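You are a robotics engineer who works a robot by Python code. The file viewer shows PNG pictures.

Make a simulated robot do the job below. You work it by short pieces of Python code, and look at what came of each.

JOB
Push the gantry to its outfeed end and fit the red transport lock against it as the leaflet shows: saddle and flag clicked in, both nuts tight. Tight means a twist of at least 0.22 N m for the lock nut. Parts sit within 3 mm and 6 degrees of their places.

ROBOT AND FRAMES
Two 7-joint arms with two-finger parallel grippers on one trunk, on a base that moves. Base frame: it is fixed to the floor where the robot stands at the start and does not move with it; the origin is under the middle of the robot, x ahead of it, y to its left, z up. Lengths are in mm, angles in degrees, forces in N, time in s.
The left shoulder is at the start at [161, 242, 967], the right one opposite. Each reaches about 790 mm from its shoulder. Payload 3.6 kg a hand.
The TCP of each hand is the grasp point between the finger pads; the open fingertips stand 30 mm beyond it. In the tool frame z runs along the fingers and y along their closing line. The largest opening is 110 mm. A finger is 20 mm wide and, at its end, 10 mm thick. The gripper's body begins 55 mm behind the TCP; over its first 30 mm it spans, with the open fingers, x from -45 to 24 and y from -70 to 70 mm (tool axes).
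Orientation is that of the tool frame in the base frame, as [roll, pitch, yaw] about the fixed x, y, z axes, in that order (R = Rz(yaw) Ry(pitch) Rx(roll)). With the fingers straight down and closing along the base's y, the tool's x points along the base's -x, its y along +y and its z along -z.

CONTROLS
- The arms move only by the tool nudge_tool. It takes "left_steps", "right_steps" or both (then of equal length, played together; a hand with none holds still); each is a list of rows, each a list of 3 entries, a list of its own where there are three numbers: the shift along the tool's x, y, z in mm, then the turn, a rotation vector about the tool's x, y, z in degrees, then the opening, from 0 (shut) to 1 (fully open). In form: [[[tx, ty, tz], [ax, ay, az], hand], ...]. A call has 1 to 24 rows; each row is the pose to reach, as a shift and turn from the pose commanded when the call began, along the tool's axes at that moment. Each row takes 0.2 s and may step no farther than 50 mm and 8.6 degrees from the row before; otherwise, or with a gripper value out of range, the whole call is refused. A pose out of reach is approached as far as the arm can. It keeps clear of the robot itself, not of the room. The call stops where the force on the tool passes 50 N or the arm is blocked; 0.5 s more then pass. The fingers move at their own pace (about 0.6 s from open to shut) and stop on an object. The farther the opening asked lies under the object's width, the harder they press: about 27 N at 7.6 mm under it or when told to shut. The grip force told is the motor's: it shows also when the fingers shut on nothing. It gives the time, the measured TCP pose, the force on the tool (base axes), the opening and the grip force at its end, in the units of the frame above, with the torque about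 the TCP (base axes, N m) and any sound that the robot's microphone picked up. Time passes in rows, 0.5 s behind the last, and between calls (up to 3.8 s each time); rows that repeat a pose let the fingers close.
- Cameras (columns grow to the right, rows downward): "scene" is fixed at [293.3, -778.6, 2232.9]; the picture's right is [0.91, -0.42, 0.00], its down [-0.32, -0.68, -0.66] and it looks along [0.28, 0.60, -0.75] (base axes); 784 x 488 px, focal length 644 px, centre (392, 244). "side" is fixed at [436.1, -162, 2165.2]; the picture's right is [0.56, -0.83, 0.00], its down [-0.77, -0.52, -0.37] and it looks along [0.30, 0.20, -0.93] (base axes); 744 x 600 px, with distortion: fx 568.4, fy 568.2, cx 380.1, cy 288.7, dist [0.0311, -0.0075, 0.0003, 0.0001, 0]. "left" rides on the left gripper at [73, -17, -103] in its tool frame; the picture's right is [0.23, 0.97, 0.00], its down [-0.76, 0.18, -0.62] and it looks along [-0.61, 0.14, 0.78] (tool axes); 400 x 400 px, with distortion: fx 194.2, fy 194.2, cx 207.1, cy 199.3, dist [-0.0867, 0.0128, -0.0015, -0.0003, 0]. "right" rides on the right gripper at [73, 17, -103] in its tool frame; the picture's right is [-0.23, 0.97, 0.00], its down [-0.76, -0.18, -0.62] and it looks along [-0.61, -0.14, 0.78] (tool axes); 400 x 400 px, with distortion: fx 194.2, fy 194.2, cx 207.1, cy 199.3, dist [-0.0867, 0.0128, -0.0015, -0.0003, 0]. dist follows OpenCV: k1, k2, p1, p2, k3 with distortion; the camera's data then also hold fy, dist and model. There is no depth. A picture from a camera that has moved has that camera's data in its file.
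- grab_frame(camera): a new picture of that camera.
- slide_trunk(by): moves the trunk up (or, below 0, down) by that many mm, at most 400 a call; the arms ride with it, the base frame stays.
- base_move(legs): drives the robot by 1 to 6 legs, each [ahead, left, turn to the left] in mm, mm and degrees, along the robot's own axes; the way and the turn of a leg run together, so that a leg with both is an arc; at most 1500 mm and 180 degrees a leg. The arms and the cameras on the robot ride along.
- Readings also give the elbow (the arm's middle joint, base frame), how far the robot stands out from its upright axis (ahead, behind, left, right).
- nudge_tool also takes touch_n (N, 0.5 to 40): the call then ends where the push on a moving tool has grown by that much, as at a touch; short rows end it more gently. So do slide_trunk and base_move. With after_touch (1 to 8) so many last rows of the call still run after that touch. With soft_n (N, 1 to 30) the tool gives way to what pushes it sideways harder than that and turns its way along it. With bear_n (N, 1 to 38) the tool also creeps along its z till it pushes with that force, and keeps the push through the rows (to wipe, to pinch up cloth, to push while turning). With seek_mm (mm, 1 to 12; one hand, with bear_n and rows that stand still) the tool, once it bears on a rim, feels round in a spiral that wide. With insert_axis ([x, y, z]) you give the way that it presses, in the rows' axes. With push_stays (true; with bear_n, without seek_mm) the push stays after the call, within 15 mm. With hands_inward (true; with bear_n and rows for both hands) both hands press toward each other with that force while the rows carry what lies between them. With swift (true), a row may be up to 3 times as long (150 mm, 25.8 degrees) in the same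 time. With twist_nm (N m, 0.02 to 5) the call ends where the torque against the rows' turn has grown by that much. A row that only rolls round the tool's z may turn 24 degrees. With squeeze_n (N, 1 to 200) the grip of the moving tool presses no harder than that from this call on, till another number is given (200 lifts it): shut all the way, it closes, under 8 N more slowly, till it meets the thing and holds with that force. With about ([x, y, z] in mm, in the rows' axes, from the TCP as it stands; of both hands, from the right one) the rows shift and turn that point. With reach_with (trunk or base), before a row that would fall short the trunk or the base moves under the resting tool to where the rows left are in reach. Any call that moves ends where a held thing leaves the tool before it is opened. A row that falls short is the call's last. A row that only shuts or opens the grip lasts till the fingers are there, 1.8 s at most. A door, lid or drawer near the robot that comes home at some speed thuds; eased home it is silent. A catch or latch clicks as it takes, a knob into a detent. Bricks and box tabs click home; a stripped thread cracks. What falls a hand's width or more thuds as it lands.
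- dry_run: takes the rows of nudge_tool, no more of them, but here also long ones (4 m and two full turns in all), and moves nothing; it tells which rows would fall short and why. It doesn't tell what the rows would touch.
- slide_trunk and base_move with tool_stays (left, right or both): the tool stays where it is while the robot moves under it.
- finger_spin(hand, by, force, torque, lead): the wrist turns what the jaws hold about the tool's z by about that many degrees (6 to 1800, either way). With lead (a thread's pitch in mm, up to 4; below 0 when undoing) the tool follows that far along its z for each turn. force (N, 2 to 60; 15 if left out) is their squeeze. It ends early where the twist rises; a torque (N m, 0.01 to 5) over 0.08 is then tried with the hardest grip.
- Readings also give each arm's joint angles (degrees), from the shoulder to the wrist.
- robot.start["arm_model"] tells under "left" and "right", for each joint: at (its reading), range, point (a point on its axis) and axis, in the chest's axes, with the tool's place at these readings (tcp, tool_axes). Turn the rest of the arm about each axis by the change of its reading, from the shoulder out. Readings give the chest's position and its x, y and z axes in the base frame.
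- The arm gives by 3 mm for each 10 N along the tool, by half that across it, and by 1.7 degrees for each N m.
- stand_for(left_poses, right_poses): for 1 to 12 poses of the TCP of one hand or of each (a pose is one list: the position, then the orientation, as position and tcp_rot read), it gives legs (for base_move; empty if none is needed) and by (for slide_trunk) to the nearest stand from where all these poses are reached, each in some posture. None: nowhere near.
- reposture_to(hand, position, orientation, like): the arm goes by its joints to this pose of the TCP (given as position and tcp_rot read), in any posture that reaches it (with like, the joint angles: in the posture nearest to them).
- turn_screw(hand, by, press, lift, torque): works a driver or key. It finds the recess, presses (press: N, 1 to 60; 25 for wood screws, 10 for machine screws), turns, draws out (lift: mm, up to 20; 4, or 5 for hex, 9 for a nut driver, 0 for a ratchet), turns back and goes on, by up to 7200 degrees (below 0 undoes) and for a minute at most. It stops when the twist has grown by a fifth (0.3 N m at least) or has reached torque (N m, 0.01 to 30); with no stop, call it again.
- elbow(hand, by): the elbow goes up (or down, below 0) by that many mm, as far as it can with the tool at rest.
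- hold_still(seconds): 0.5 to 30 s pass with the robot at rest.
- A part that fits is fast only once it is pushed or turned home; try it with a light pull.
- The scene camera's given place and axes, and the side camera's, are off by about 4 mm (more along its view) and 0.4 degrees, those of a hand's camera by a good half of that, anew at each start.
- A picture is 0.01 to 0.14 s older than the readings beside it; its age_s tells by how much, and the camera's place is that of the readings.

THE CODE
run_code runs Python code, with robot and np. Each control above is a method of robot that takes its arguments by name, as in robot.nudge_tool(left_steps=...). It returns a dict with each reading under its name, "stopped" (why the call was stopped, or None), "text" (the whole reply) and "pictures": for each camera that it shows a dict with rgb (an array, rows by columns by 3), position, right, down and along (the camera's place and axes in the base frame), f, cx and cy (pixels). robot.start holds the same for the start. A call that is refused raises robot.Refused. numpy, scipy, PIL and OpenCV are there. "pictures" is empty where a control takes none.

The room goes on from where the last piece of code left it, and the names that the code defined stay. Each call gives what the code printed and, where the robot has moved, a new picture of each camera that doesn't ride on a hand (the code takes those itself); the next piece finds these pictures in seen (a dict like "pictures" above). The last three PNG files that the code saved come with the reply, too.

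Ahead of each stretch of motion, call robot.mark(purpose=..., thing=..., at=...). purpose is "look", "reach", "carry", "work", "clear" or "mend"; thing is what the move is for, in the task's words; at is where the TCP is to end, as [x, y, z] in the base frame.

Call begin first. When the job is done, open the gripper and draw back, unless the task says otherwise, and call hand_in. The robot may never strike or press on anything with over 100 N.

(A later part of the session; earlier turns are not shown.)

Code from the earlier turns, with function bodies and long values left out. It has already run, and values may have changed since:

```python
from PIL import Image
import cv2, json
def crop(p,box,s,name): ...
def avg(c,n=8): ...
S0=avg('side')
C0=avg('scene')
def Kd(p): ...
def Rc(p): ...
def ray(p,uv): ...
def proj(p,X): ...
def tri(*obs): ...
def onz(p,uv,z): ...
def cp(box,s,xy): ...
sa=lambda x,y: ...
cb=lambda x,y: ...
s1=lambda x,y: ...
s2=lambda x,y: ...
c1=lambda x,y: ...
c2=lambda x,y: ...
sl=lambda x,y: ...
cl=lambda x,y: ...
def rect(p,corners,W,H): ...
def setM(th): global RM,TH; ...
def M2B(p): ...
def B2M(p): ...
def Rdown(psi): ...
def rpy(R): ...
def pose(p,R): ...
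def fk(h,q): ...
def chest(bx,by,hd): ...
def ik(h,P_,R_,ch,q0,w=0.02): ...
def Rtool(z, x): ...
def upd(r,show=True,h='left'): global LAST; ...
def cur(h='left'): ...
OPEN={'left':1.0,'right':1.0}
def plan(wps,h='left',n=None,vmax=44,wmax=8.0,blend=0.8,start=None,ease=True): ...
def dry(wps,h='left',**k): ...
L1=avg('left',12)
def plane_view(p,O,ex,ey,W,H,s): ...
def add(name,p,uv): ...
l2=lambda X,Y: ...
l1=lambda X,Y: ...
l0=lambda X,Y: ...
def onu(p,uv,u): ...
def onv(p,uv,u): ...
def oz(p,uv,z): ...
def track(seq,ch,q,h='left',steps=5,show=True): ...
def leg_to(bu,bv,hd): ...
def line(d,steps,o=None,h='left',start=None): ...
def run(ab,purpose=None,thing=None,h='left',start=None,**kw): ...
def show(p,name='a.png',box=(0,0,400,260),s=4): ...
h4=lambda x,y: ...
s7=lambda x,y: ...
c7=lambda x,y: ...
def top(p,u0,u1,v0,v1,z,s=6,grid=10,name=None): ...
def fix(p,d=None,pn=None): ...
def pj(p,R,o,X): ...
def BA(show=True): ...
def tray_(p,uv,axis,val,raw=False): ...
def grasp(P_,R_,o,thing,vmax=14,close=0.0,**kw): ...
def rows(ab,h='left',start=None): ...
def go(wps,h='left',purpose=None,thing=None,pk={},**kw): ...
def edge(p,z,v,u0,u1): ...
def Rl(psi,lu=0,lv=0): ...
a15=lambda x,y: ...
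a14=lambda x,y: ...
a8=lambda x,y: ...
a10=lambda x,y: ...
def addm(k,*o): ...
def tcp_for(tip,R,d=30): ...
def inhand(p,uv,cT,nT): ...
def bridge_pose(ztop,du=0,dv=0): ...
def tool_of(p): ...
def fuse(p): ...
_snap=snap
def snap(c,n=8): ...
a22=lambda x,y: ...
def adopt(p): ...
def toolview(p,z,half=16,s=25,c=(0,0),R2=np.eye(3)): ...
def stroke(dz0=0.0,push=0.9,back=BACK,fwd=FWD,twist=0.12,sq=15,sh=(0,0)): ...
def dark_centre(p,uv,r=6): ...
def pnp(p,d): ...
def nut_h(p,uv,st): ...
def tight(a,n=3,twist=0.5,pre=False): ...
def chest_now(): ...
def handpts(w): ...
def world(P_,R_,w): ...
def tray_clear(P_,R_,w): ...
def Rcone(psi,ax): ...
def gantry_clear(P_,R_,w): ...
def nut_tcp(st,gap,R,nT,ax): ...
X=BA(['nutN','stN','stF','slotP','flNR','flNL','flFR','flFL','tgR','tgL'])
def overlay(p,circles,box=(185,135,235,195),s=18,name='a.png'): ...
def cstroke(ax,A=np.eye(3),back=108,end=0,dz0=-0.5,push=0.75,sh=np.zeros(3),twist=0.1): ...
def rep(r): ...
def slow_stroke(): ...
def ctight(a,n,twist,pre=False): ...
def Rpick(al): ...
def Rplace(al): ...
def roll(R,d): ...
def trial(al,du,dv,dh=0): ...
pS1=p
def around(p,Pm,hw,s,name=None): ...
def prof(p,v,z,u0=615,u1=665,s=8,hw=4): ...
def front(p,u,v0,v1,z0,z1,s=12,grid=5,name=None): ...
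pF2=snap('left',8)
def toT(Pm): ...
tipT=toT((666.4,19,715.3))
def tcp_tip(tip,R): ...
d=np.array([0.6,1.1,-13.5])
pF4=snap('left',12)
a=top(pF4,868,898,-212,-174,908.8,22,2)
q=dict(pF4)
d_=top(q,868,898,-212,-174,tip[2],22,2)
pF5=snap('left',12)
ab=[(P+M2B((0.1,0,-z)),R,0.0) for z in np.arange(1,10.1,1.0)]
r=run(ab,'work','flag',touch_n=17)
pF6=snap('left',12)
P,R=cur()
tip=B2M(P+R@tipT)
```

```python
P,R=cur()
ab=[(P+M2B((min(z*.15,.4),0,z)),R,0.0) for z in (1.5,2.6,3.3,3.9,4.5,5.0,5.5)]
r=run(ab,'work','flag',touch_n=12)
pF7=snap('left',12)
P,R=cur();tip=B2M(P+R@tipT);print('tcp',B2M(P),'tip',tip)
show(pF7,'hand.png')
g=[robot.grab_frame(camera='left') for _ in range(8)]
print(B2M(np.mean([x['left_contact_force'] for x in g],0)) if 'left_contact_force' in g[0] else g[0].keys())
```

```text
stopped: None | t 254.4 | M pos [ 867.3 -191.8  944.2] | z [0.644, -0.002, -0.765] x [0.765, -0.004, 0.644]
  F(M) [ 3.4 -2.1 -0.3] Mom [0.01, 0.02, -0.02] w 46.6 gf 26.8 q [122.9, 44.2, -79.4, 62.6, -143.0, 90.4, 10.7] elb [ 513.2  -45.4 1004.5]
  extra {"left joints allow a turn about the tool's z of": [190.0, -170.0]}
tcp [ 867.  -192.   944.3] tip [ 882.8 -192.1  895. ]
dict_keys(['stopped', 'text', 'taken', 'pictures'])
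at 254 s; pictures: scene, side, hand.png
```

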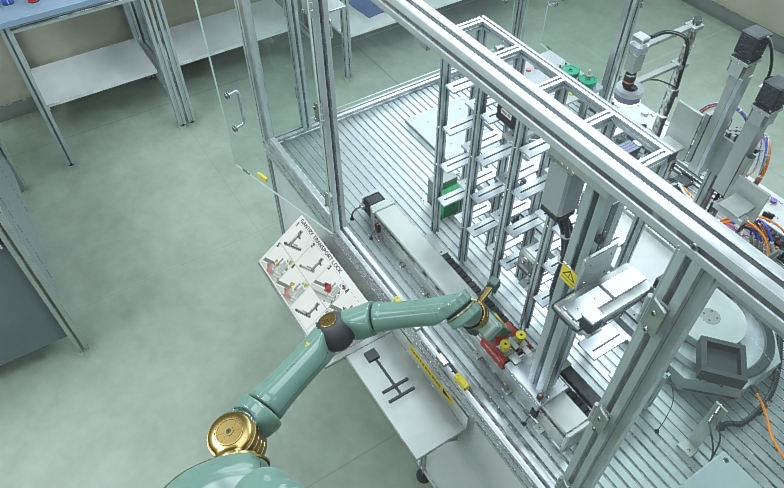

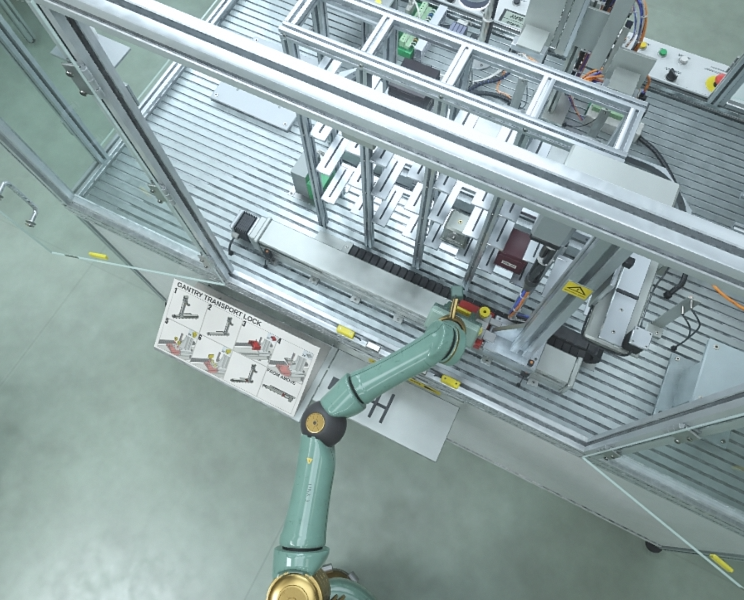

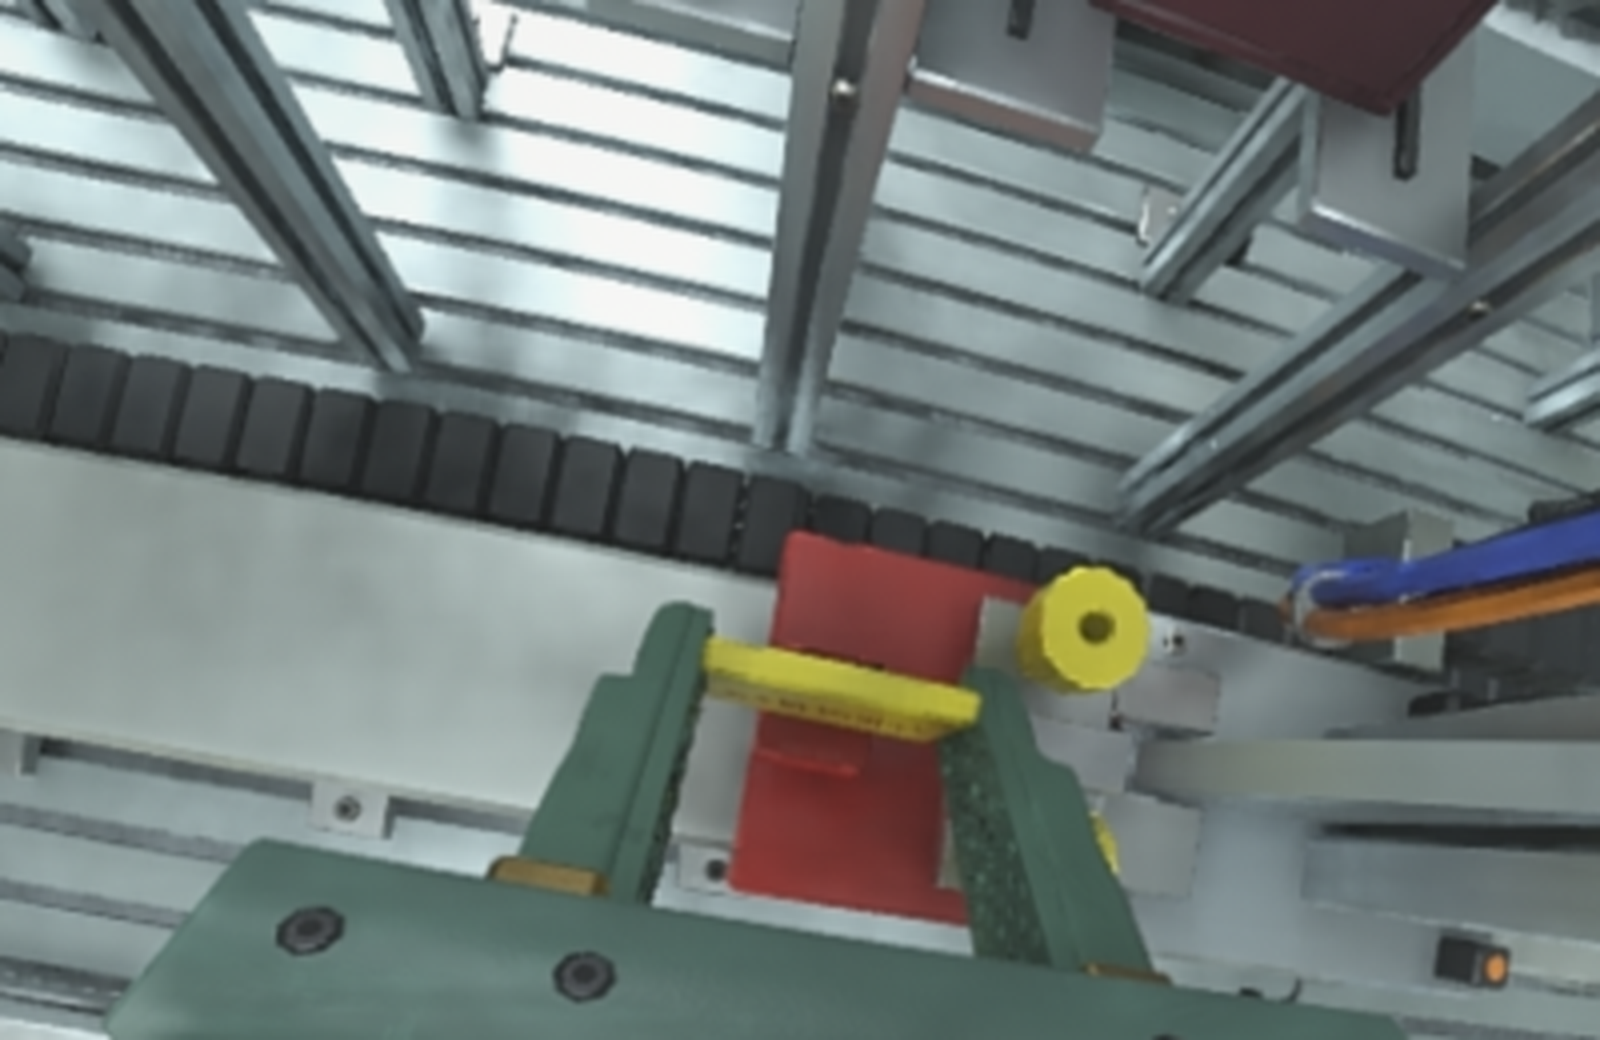

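```python
P,R=cur()
ab=[(P+M2B((0,-0.1*z,z)),R,0.0) for z in (0.9,1.7,2.5)]
r=run(ab,'work','flag',touch_n=5)
pF8=snap('left',12)
P,R=cur();tip=B2M(P+R@tipT);print('tcp',B2M(P),'tip',tip)
def shift(a,b,box):
    A=a['rgb'][box[1]:box[3],box[0]:box[2]].astype(np.float32).mean(2);B=b['rgb'][box[1]:box[3],box[0]:box[2]].astype(np.float32).mean(2)
    w=np.eye(2,3,dtype=np.float32);cv2.findTransformECC(A,B,w,cv2.MOTION_TRANSLATION);return w[:,2].round(2).tolist()
for b in [(258,138,292,172),(310,130,360,175),(185,165,235,183)]: print(shift(pF5,pF6,b),shift(pF6,pF7,b),shift(pF7,pF8,b))
```

```text
stopped: stopped in row 3 (left hand): the force on the tool changed by as much as was asked; the commanded pose now lies on the row's line, as far along as the tool got | t 255.6 | M pos [ 867.4 -191.8  944.3] | z [0.643, -0.003, -0.766] x [0.766, -0.005, 0.643]
  F(M) [ 0.5 -0.6 -1.1] Mom [-0.0, -0.02, -0.03] w 46.6 gf 26.4 q [122.9, 44.0, -79.5, 62.2, -143.0, 90.4, 10.5] elb [ 511.1  -44.2 1004.6]
  extra {"left joints allow a turn about the tool's z of": [190.0, -170.0], 'stopped in row 3 (left hand)': "the force on the tool changed by as much as was asked; the commanded pose now lies on the row's line, as far along as the tool got"}
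tcp [ 868.1 -192.3  944.6] tip [ 883.8 -192.4  895.3]
[1.9500000476837158, -1.1799999475479126] [0.029999999329447746, -0.10000000149011612] [0.07999999821186066, 0.009999999776482582]
[2.680000066757202, -0.5] [0.4399999976158142, -0.28999999165534973] [0.2199999988079071, -0.07999999821186066]
[0.28999999165534973, -0.009999999776482582] [-0.11999999731779099, -0.05000000074505806] [-0.10000000149011612, -0.03999999910593033]
at 256 s; pictures: scene, side
```

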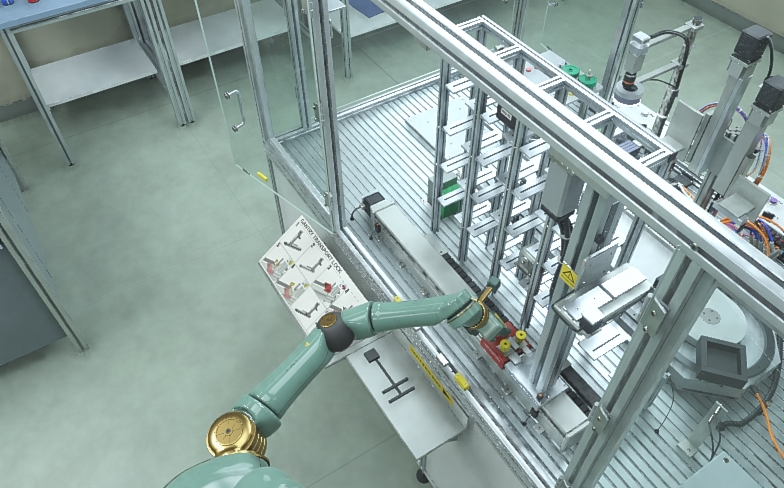

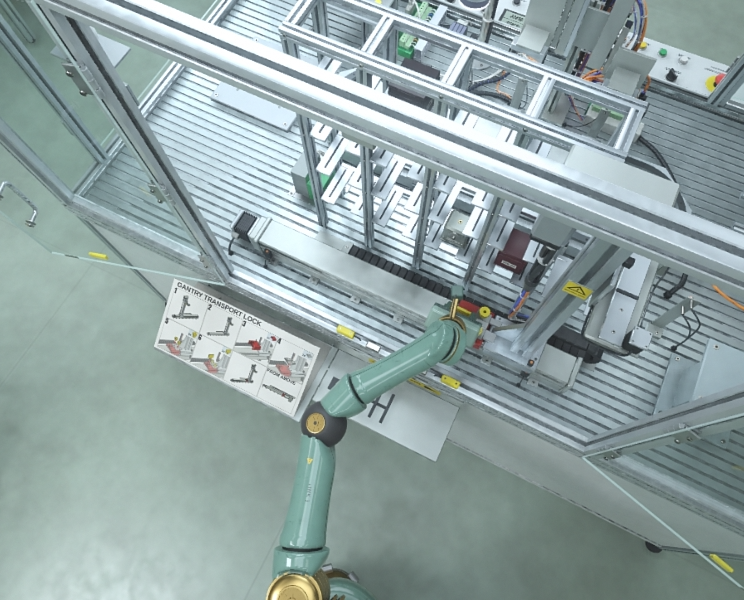

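```python
P,R=cur();Pm=B2M(P)
OPEN['left']=0.54
wps=[(Pm+[-18,0,20],R,0.56),((775,-185,975),Rplace(42),0.8)]
ab=[(P,R,0.54)]+plan(wps,vmax=20,blend=0.5)
for p_,R_,o in ab: print(B2M(p_),round(o,2),gantry_clear(B2M(p_),R_,o*110),float(tray_clear(B2M(p_),R_,o*110)[0]))
assert 'every row' in robot.dry_run(left_steps=rows(ab,'left'))['text']
r=run(ab,'clear','flag')
pE=snap('left',12);show(pE,'hand.png');around(pE,(880,-230,910),70,9,'a.png');
```

```text
[ 868.1 -192.3  944.6] 0.54 [65.0, 81.7, 50.7, 94.7, 3.7, 4.1] 55.1
[ 863.5 -192.3  949.7] 0.55 [67.2, 82.0, 52.8, 99.3, 2.6, 9.2] 60.2
[ 853.9 -192.2  958.9] 0.56 [72.5, 83.7, 56.5, 108.8, 3.9, 18.4] 69.4
[ 839.4 -191.2  965.6] 0.59 [80.9, 89.0, 58.5, 123.0, 10.9, 25.4] 76.4
[ 822.9 -189.7  968.4] 0.65 [91.3, 89.1, 59.7, 139.2, 14.0, 35.3] 79.5
[ 806.1 -188.   970.7] 0.7 [103.2, 92.3, 61.1, 155.6, 23.5, 44.7] 82.3
[ 789.3 -186.4  973. ] 0.75 [116.0, 98.3, 66.1, 172.0, 32.3, 58.7] 85.1
[ 779.2 -185.4  974.4] 0.79 [123.9, 103.1, 72.9, 181.9, 39.5, 68.4] 86.8
[ 775. -185.  975.] 0.8 [127.4, 105.3, 77.0, 186.0, 43.6, 72.5] 87.5
stopped: None | t 258.0 | M pos [ 773.  -186.2  976.3] | z [0.747, -0.001, -0.665] x [0.665, 0.008, 0.747]
  F(M) [-0.   0.4 -0.2] Mom [-0.01, -0.01, 0.03] w 87.1 gf 0.1 q [125.8, 60.2, -79.8, 98.2, -151.8, 99.0, 25.6] elb [ 473.4   37.7 1004.7]
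  extra {"left joints allow a turn about the tool's z of": [220.0, -150.0]}
origin 178 50 scale 9
at 258 s; pictures: scene, side, hand.png, a.png
```

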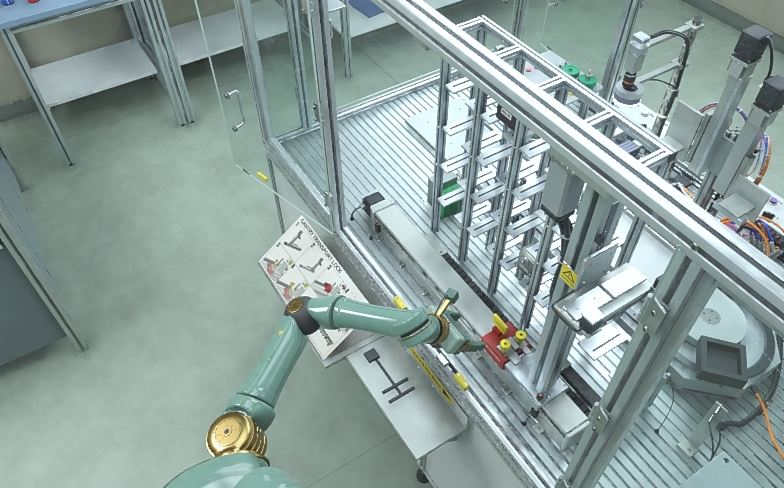

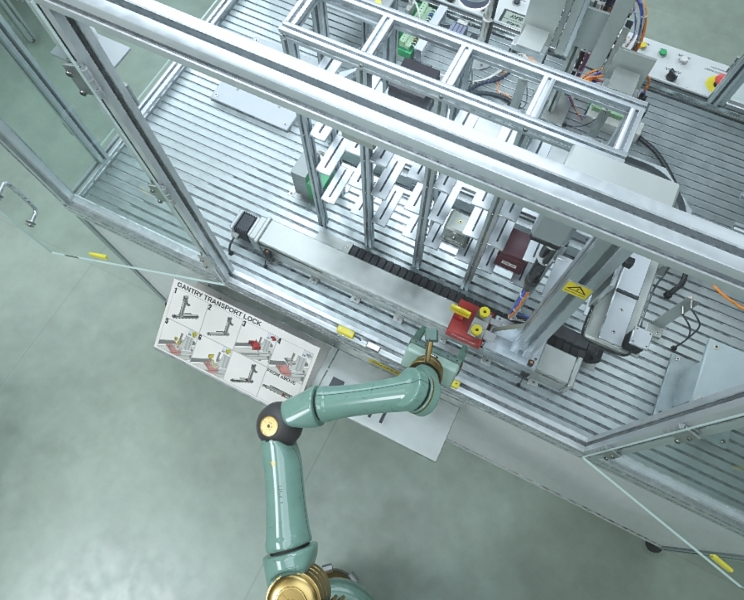

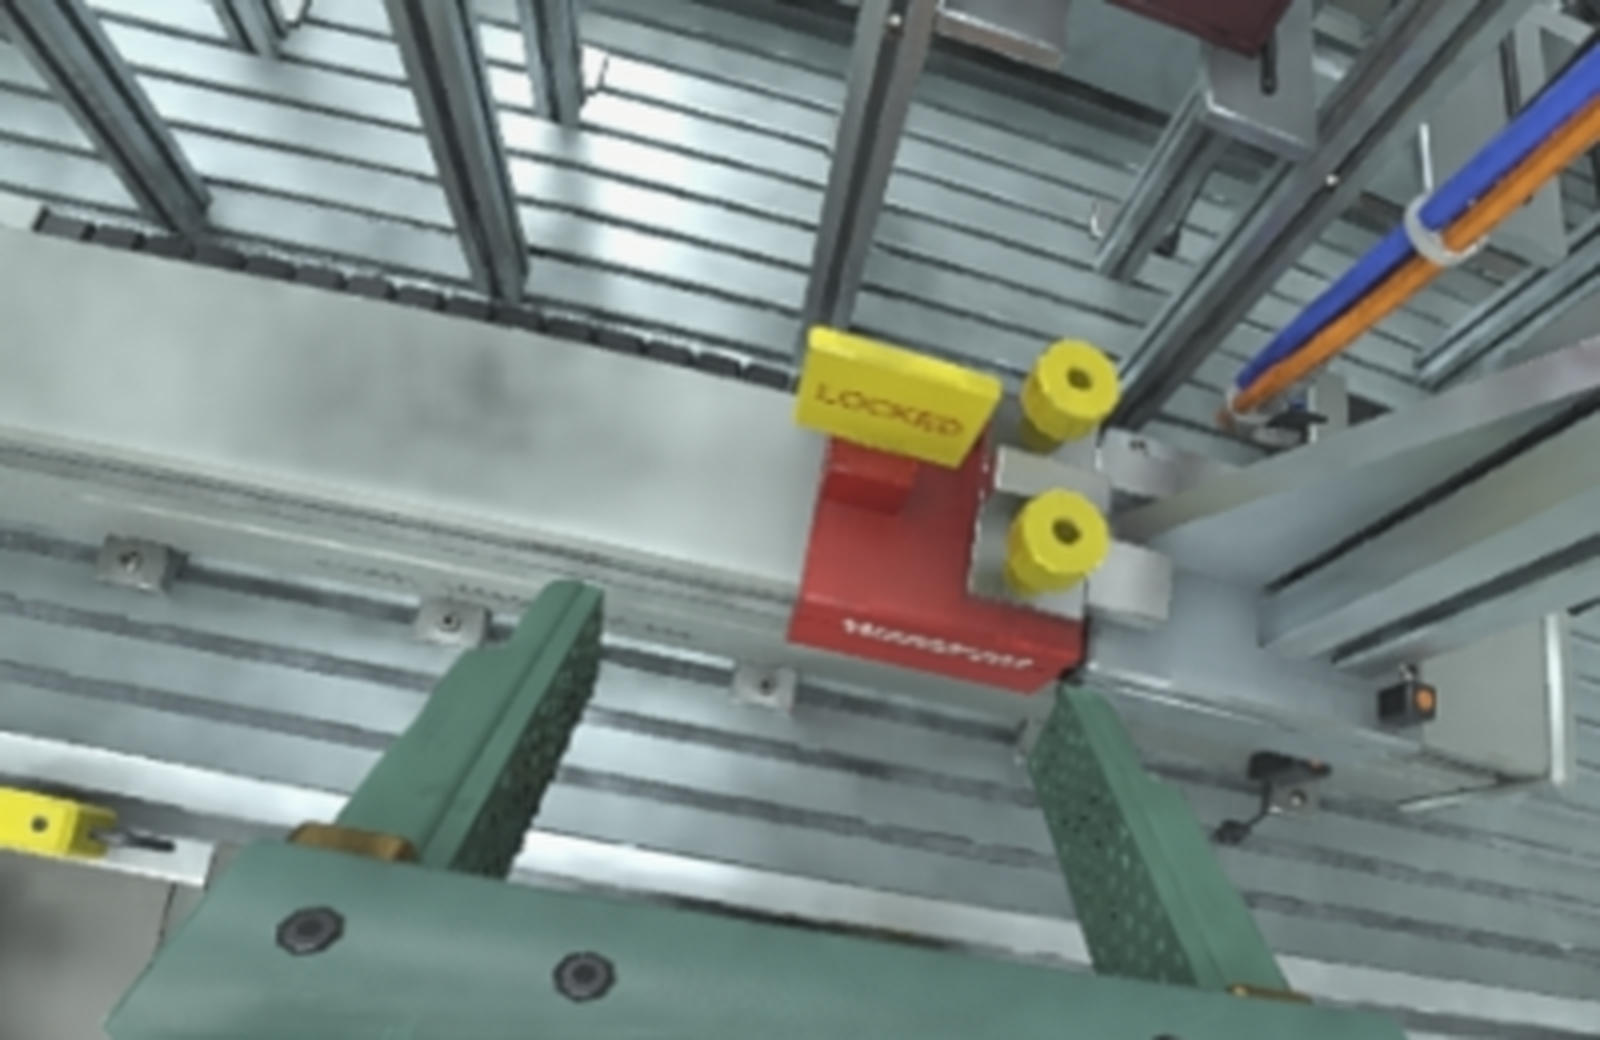

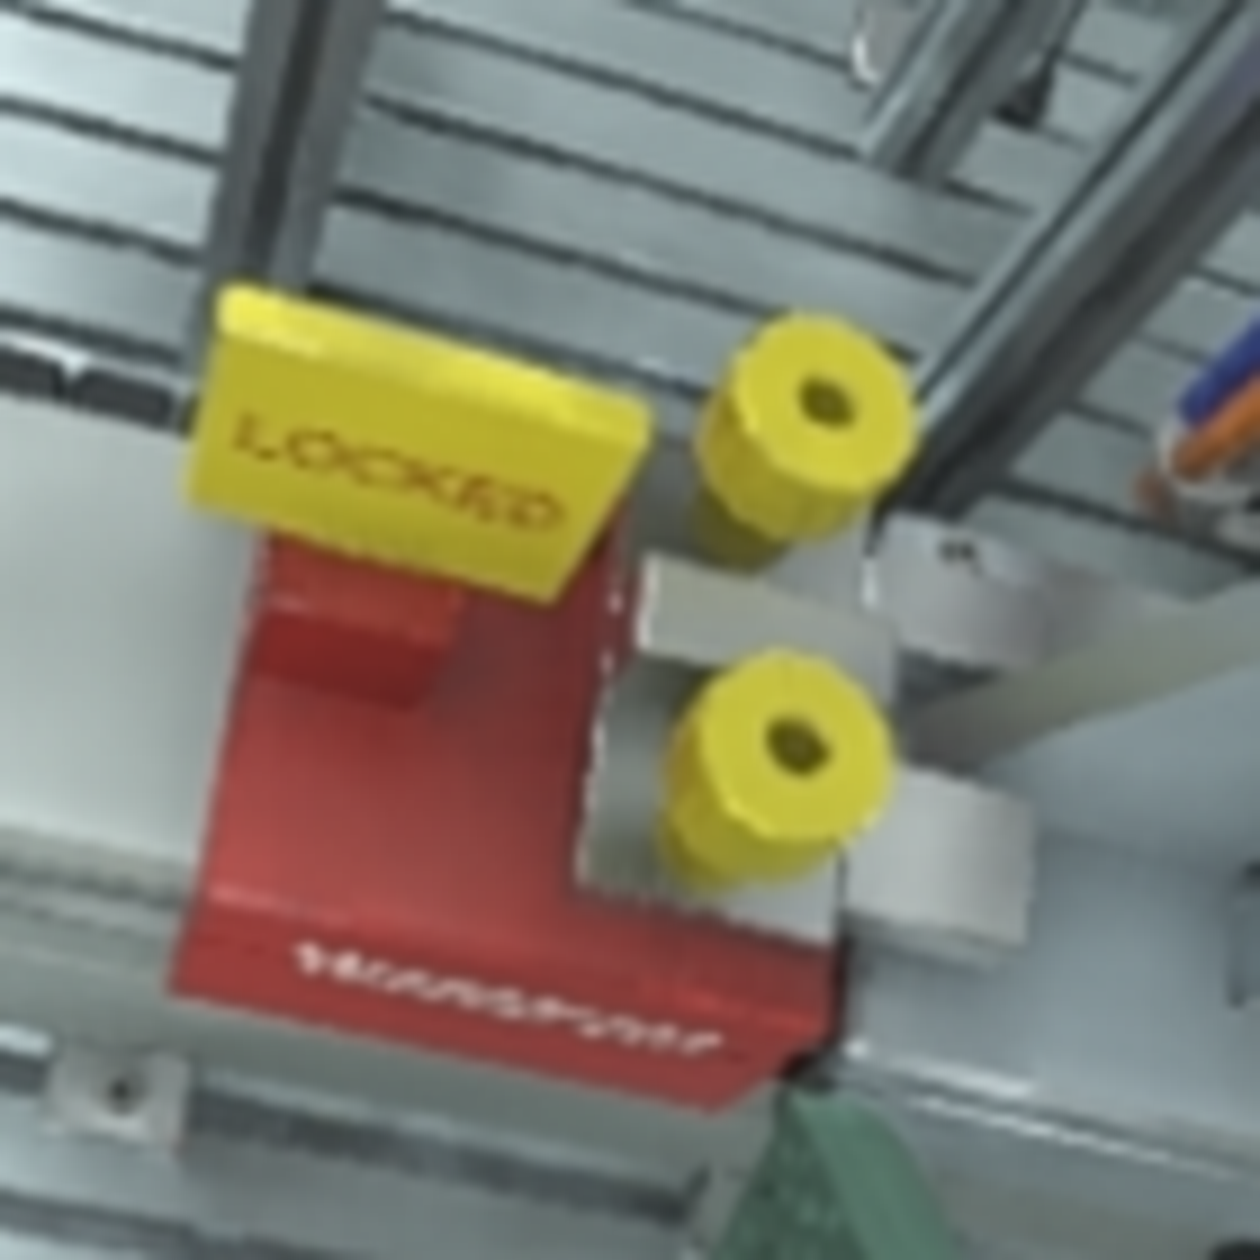

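```python
e9=lambda x,y:(178+x/9-0.5,50+y/9-0.5)
print('near nut',onu(pE,e9(798,746),859.8),'far nut',onu(pE,e9(826,403),907.8))
print('flag',[onu(pE,e9(*q),881) for q in [(188,500),(552,603),(220,325),(646,445)]])
print('screwF',oz(pE,e9(958,550),889.4),B2M(X['screwF']),'sens',oz(pE,h4(1424,699),902.6),B2M(X['sensG2']),'clamp2',oz(pE,h4(765,686),810.4),B2M(X['clamp2']))
a=top(pE,825,940,-320,-160,890,6,10);b=top(pS1,825,940,-320,-160,890,6,10)
Image.fromarray(np.hstack([a,b])).save('a.png')
crop(L1,(0,0,400,400),4,'b.png')
```

```text
near nut [ 859.8 -245.1  925.9] far nut [ 907.8 -244.9  925.8]
flag [array([ 881. , -170.8,  911.9]), array([ 881. , -217.7,  910.1]), array([ 881. , -170.2,  941.6]), array([ 881. , -217.7,  941.2])]
screwF [ 923.4 -284.1  889.4] [ 921.1 -283.   889.4] sens [ 852.1 -388.   902.6] [ 851.1 -385.2  902.6] clamp2 [ 838.6 -179.9  810.4] [ 838.6 -179.2  810.4]
at 258 s; pictures: a.png, b.png
```

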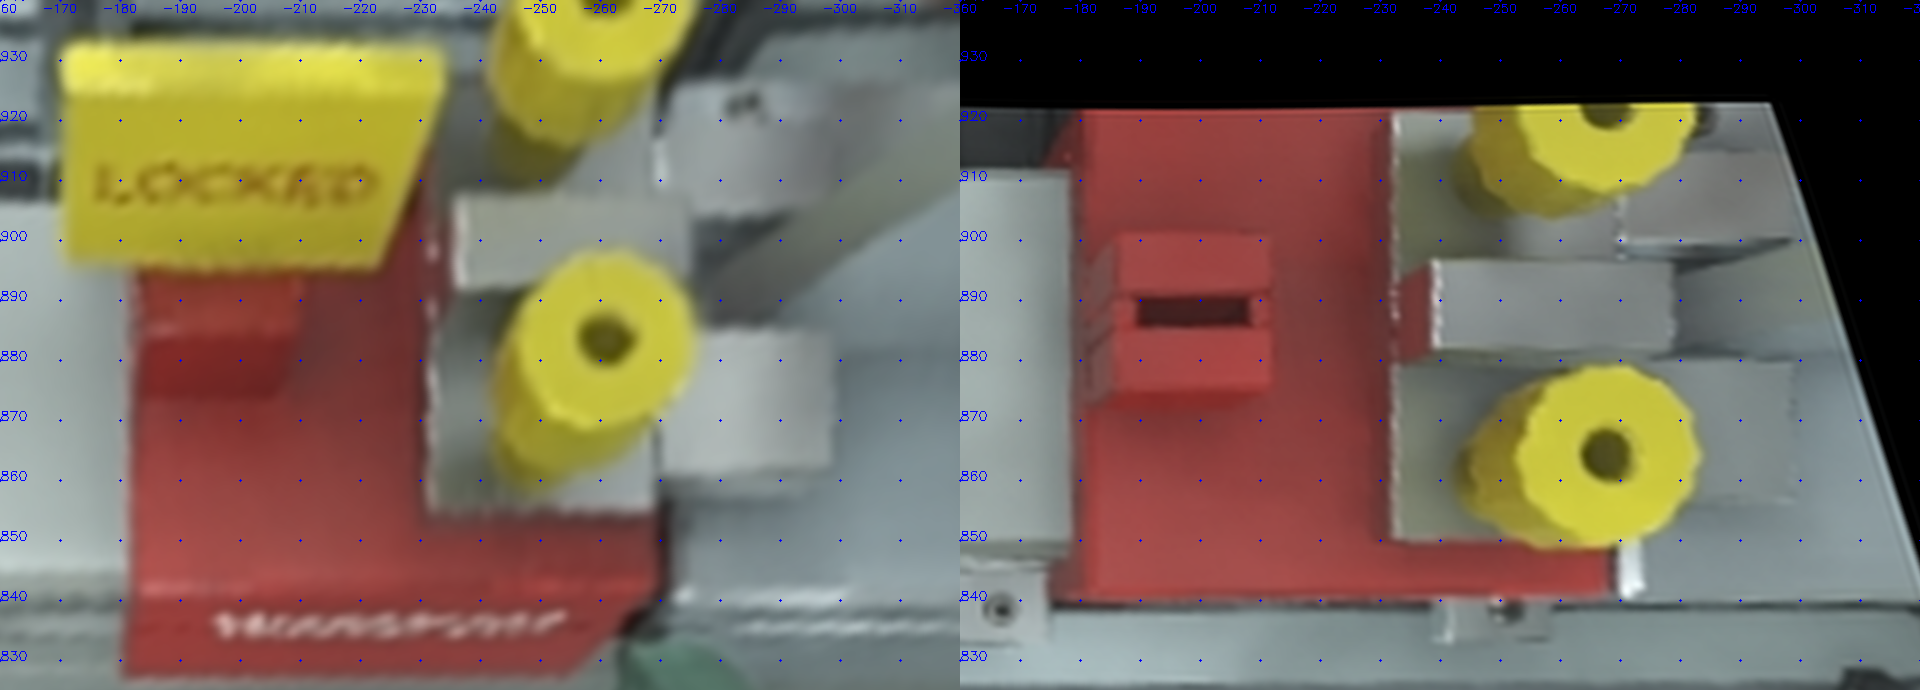

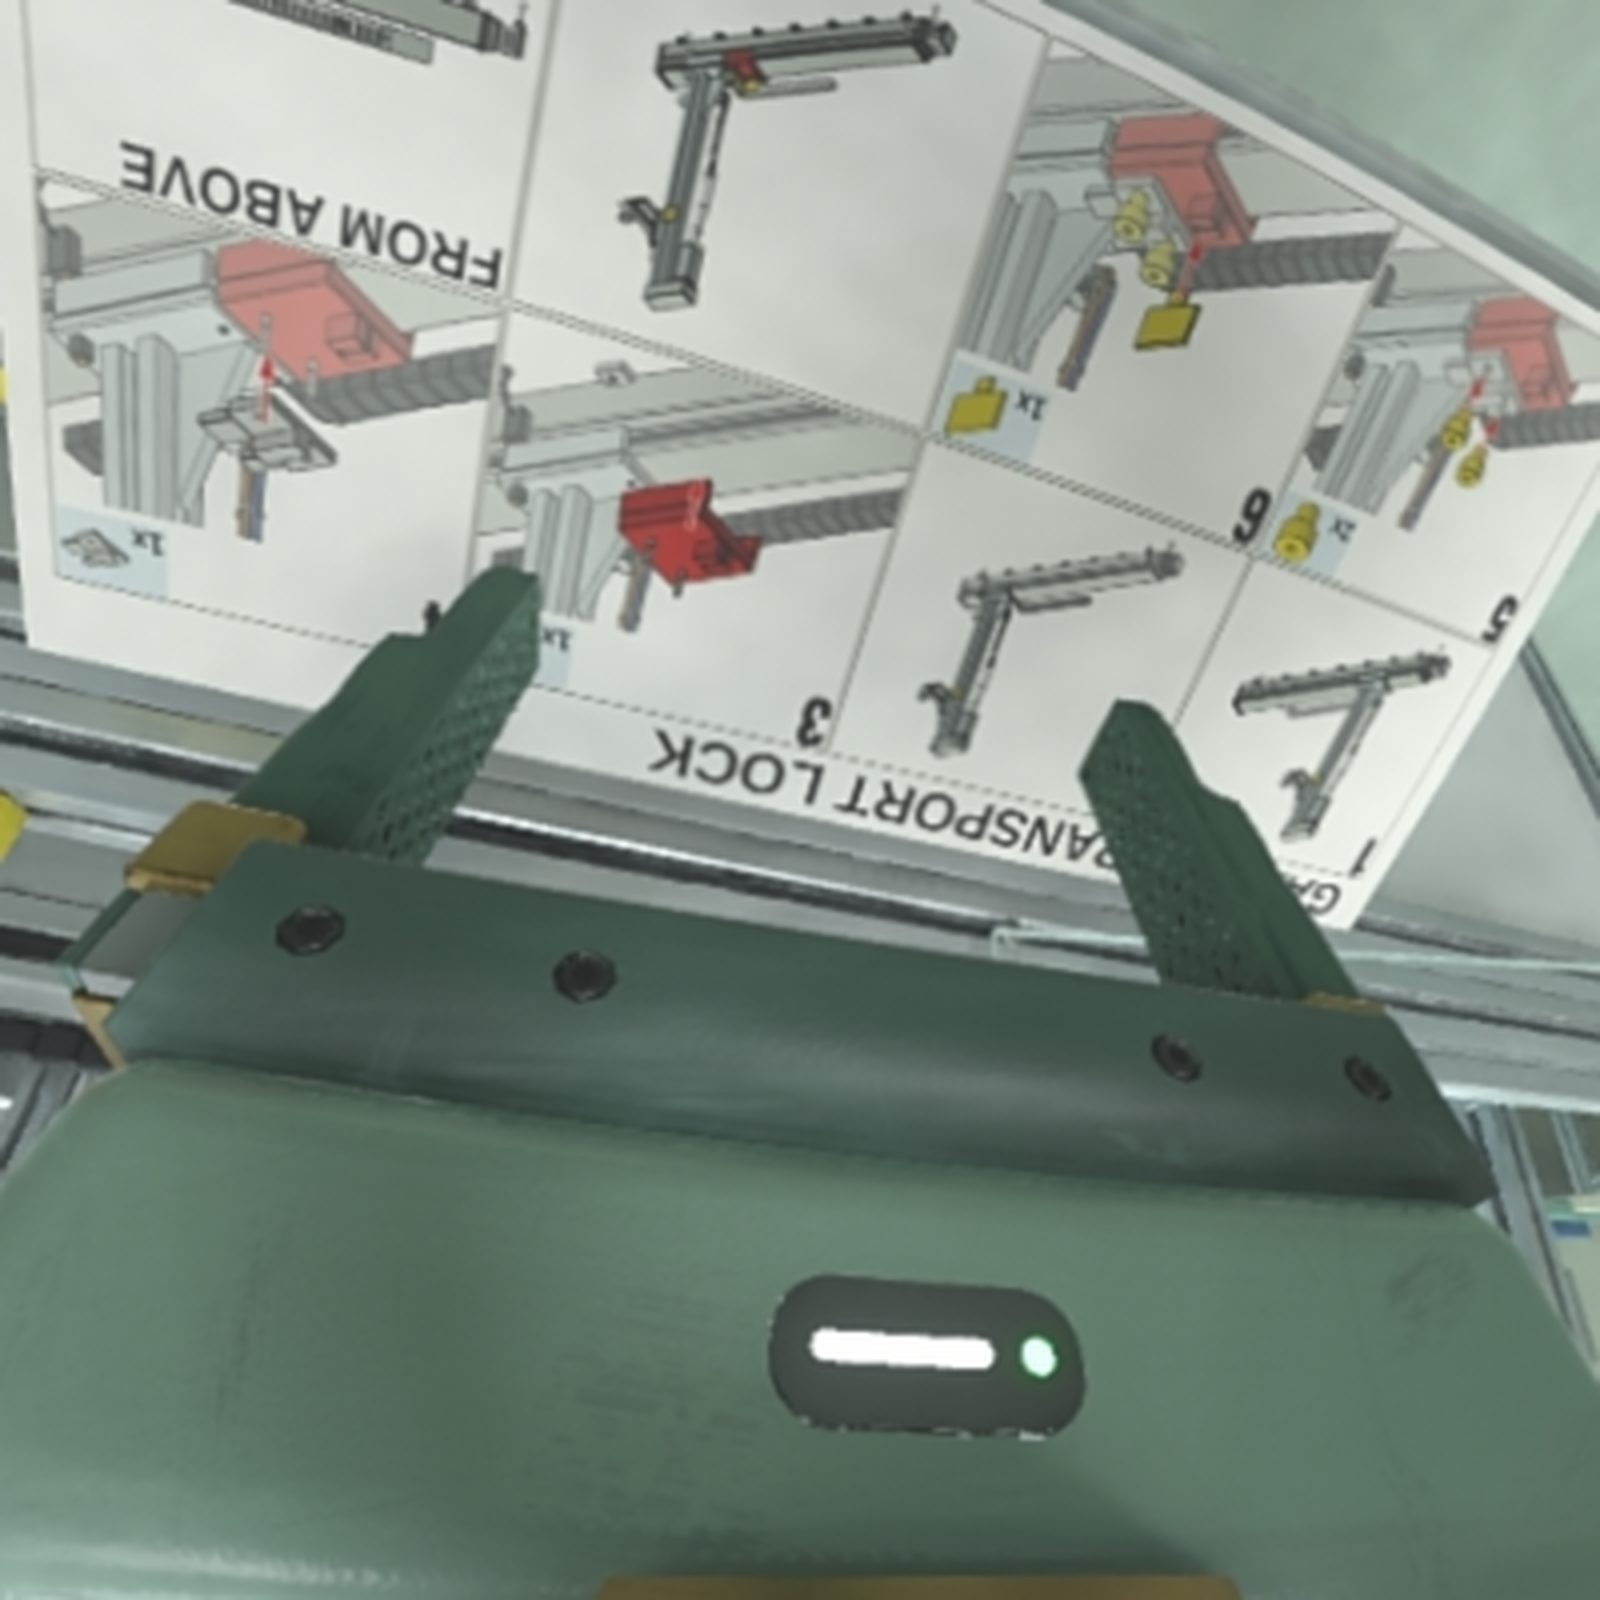

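```python
r=go([((680,-150,955),Rplace(55),1.0)],purpose='clear',thing='transport lock',pk=dict(vmax=25))
s=_snap('side',8);c=_snap('scene',8)
im=Image.new('RGB',(1488,600));im.paste(Image.fromarray(S0['rgb']),(0,0));im.paste(Image.fromarray(s['rgb']),(744,0));im.save('a.png')
im=Image.new('RGB',(1568,488));im.paste(Image.fromarray(C0['rgb']),(0,0));im.paste(Image.fromarray(c['rgb']),(784,0));im.save('b.png')
```

```text
stopped: None | t 259.8 | M pos [ 680.8 -148.8  956.5] | z [0.572, 0.003, -0.82] x [0.82, -0.003, 0.572]
  F(M) [0.2 0.4 1.2] Mom [0.01, 0.01, 0.02] w 109.9 gf 0.0 q [130.2, 70.7, -80.0, 112.3, -144.4, 115.5, 19.4] elb [ 428.2   79.4 1002.4]
  extra {"left joints allow a turn about the tool's z of": [200.0, -160.0]}
at 260 s; pictures: scene, side, a.png, b.png
```

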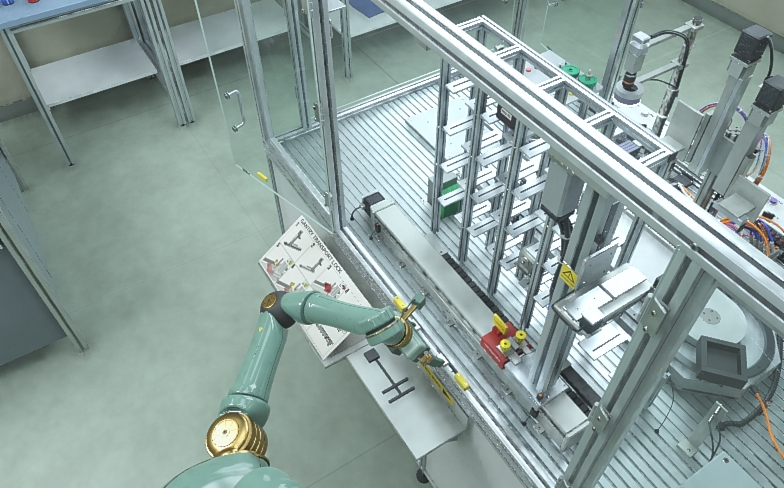

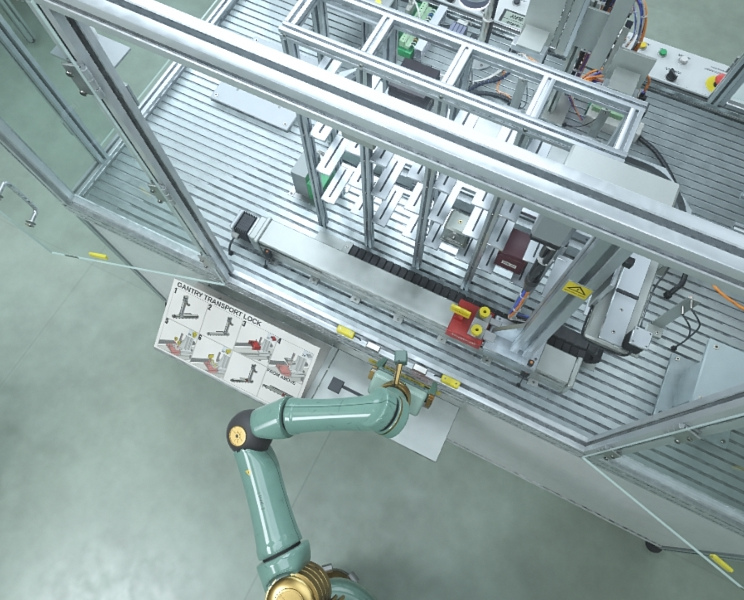

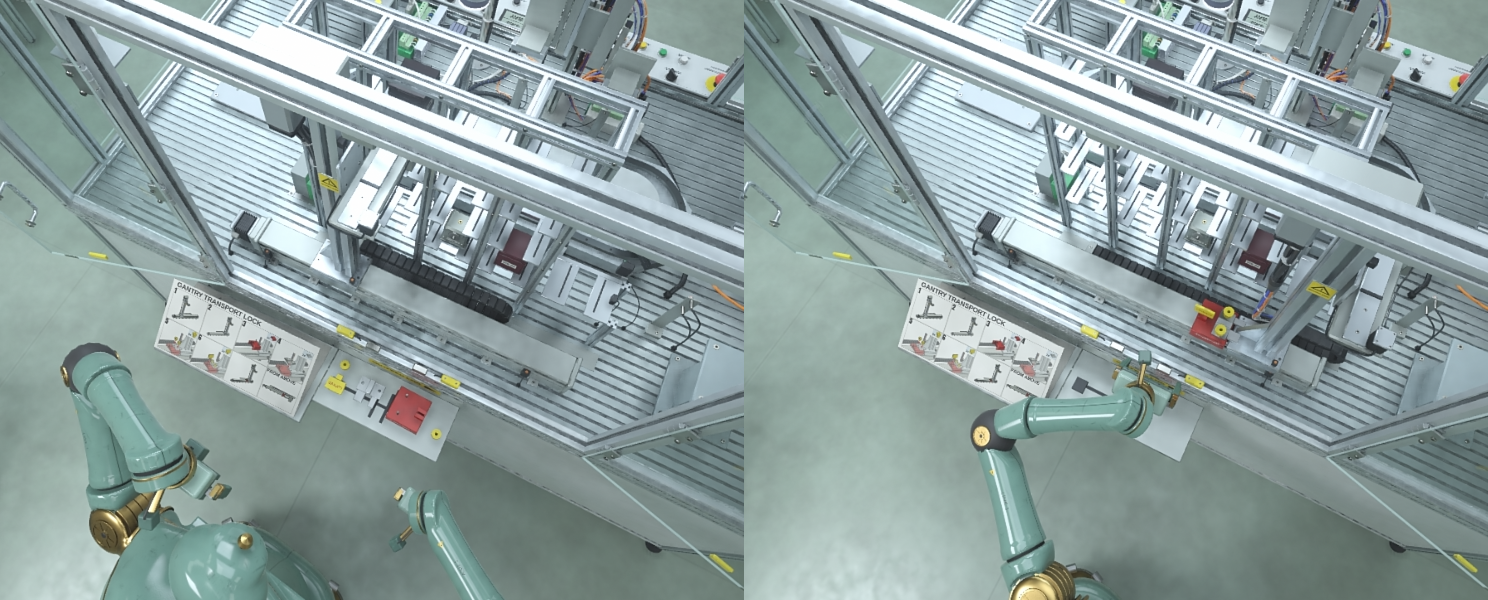

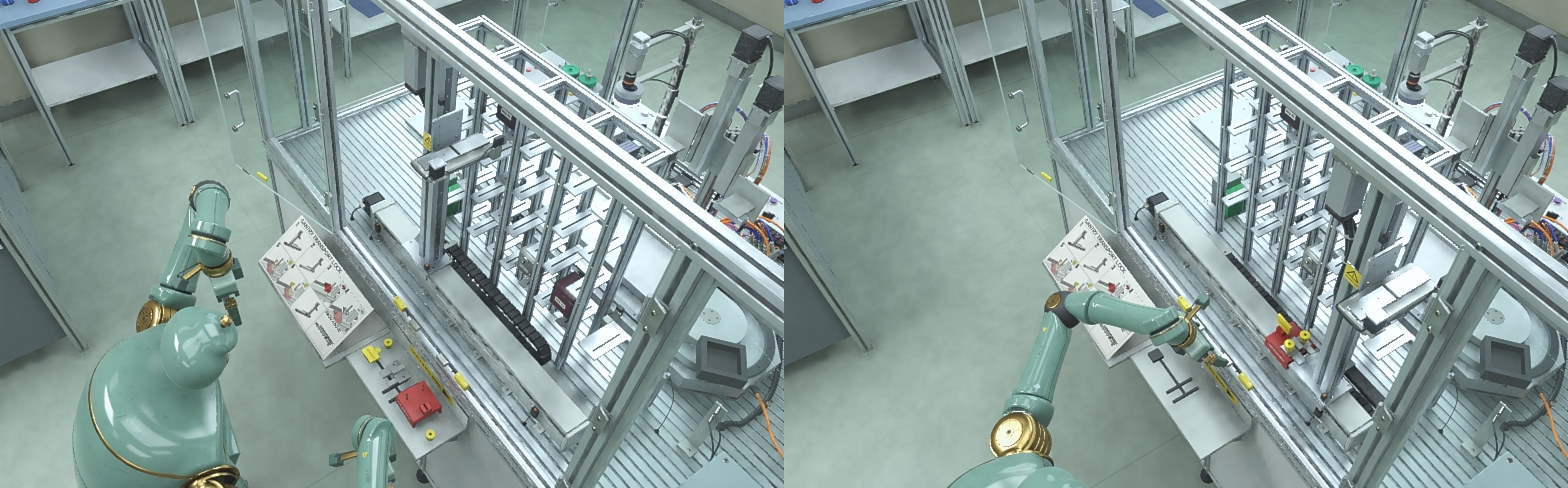

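Request:
hand_in()

```text
Handed in.
```

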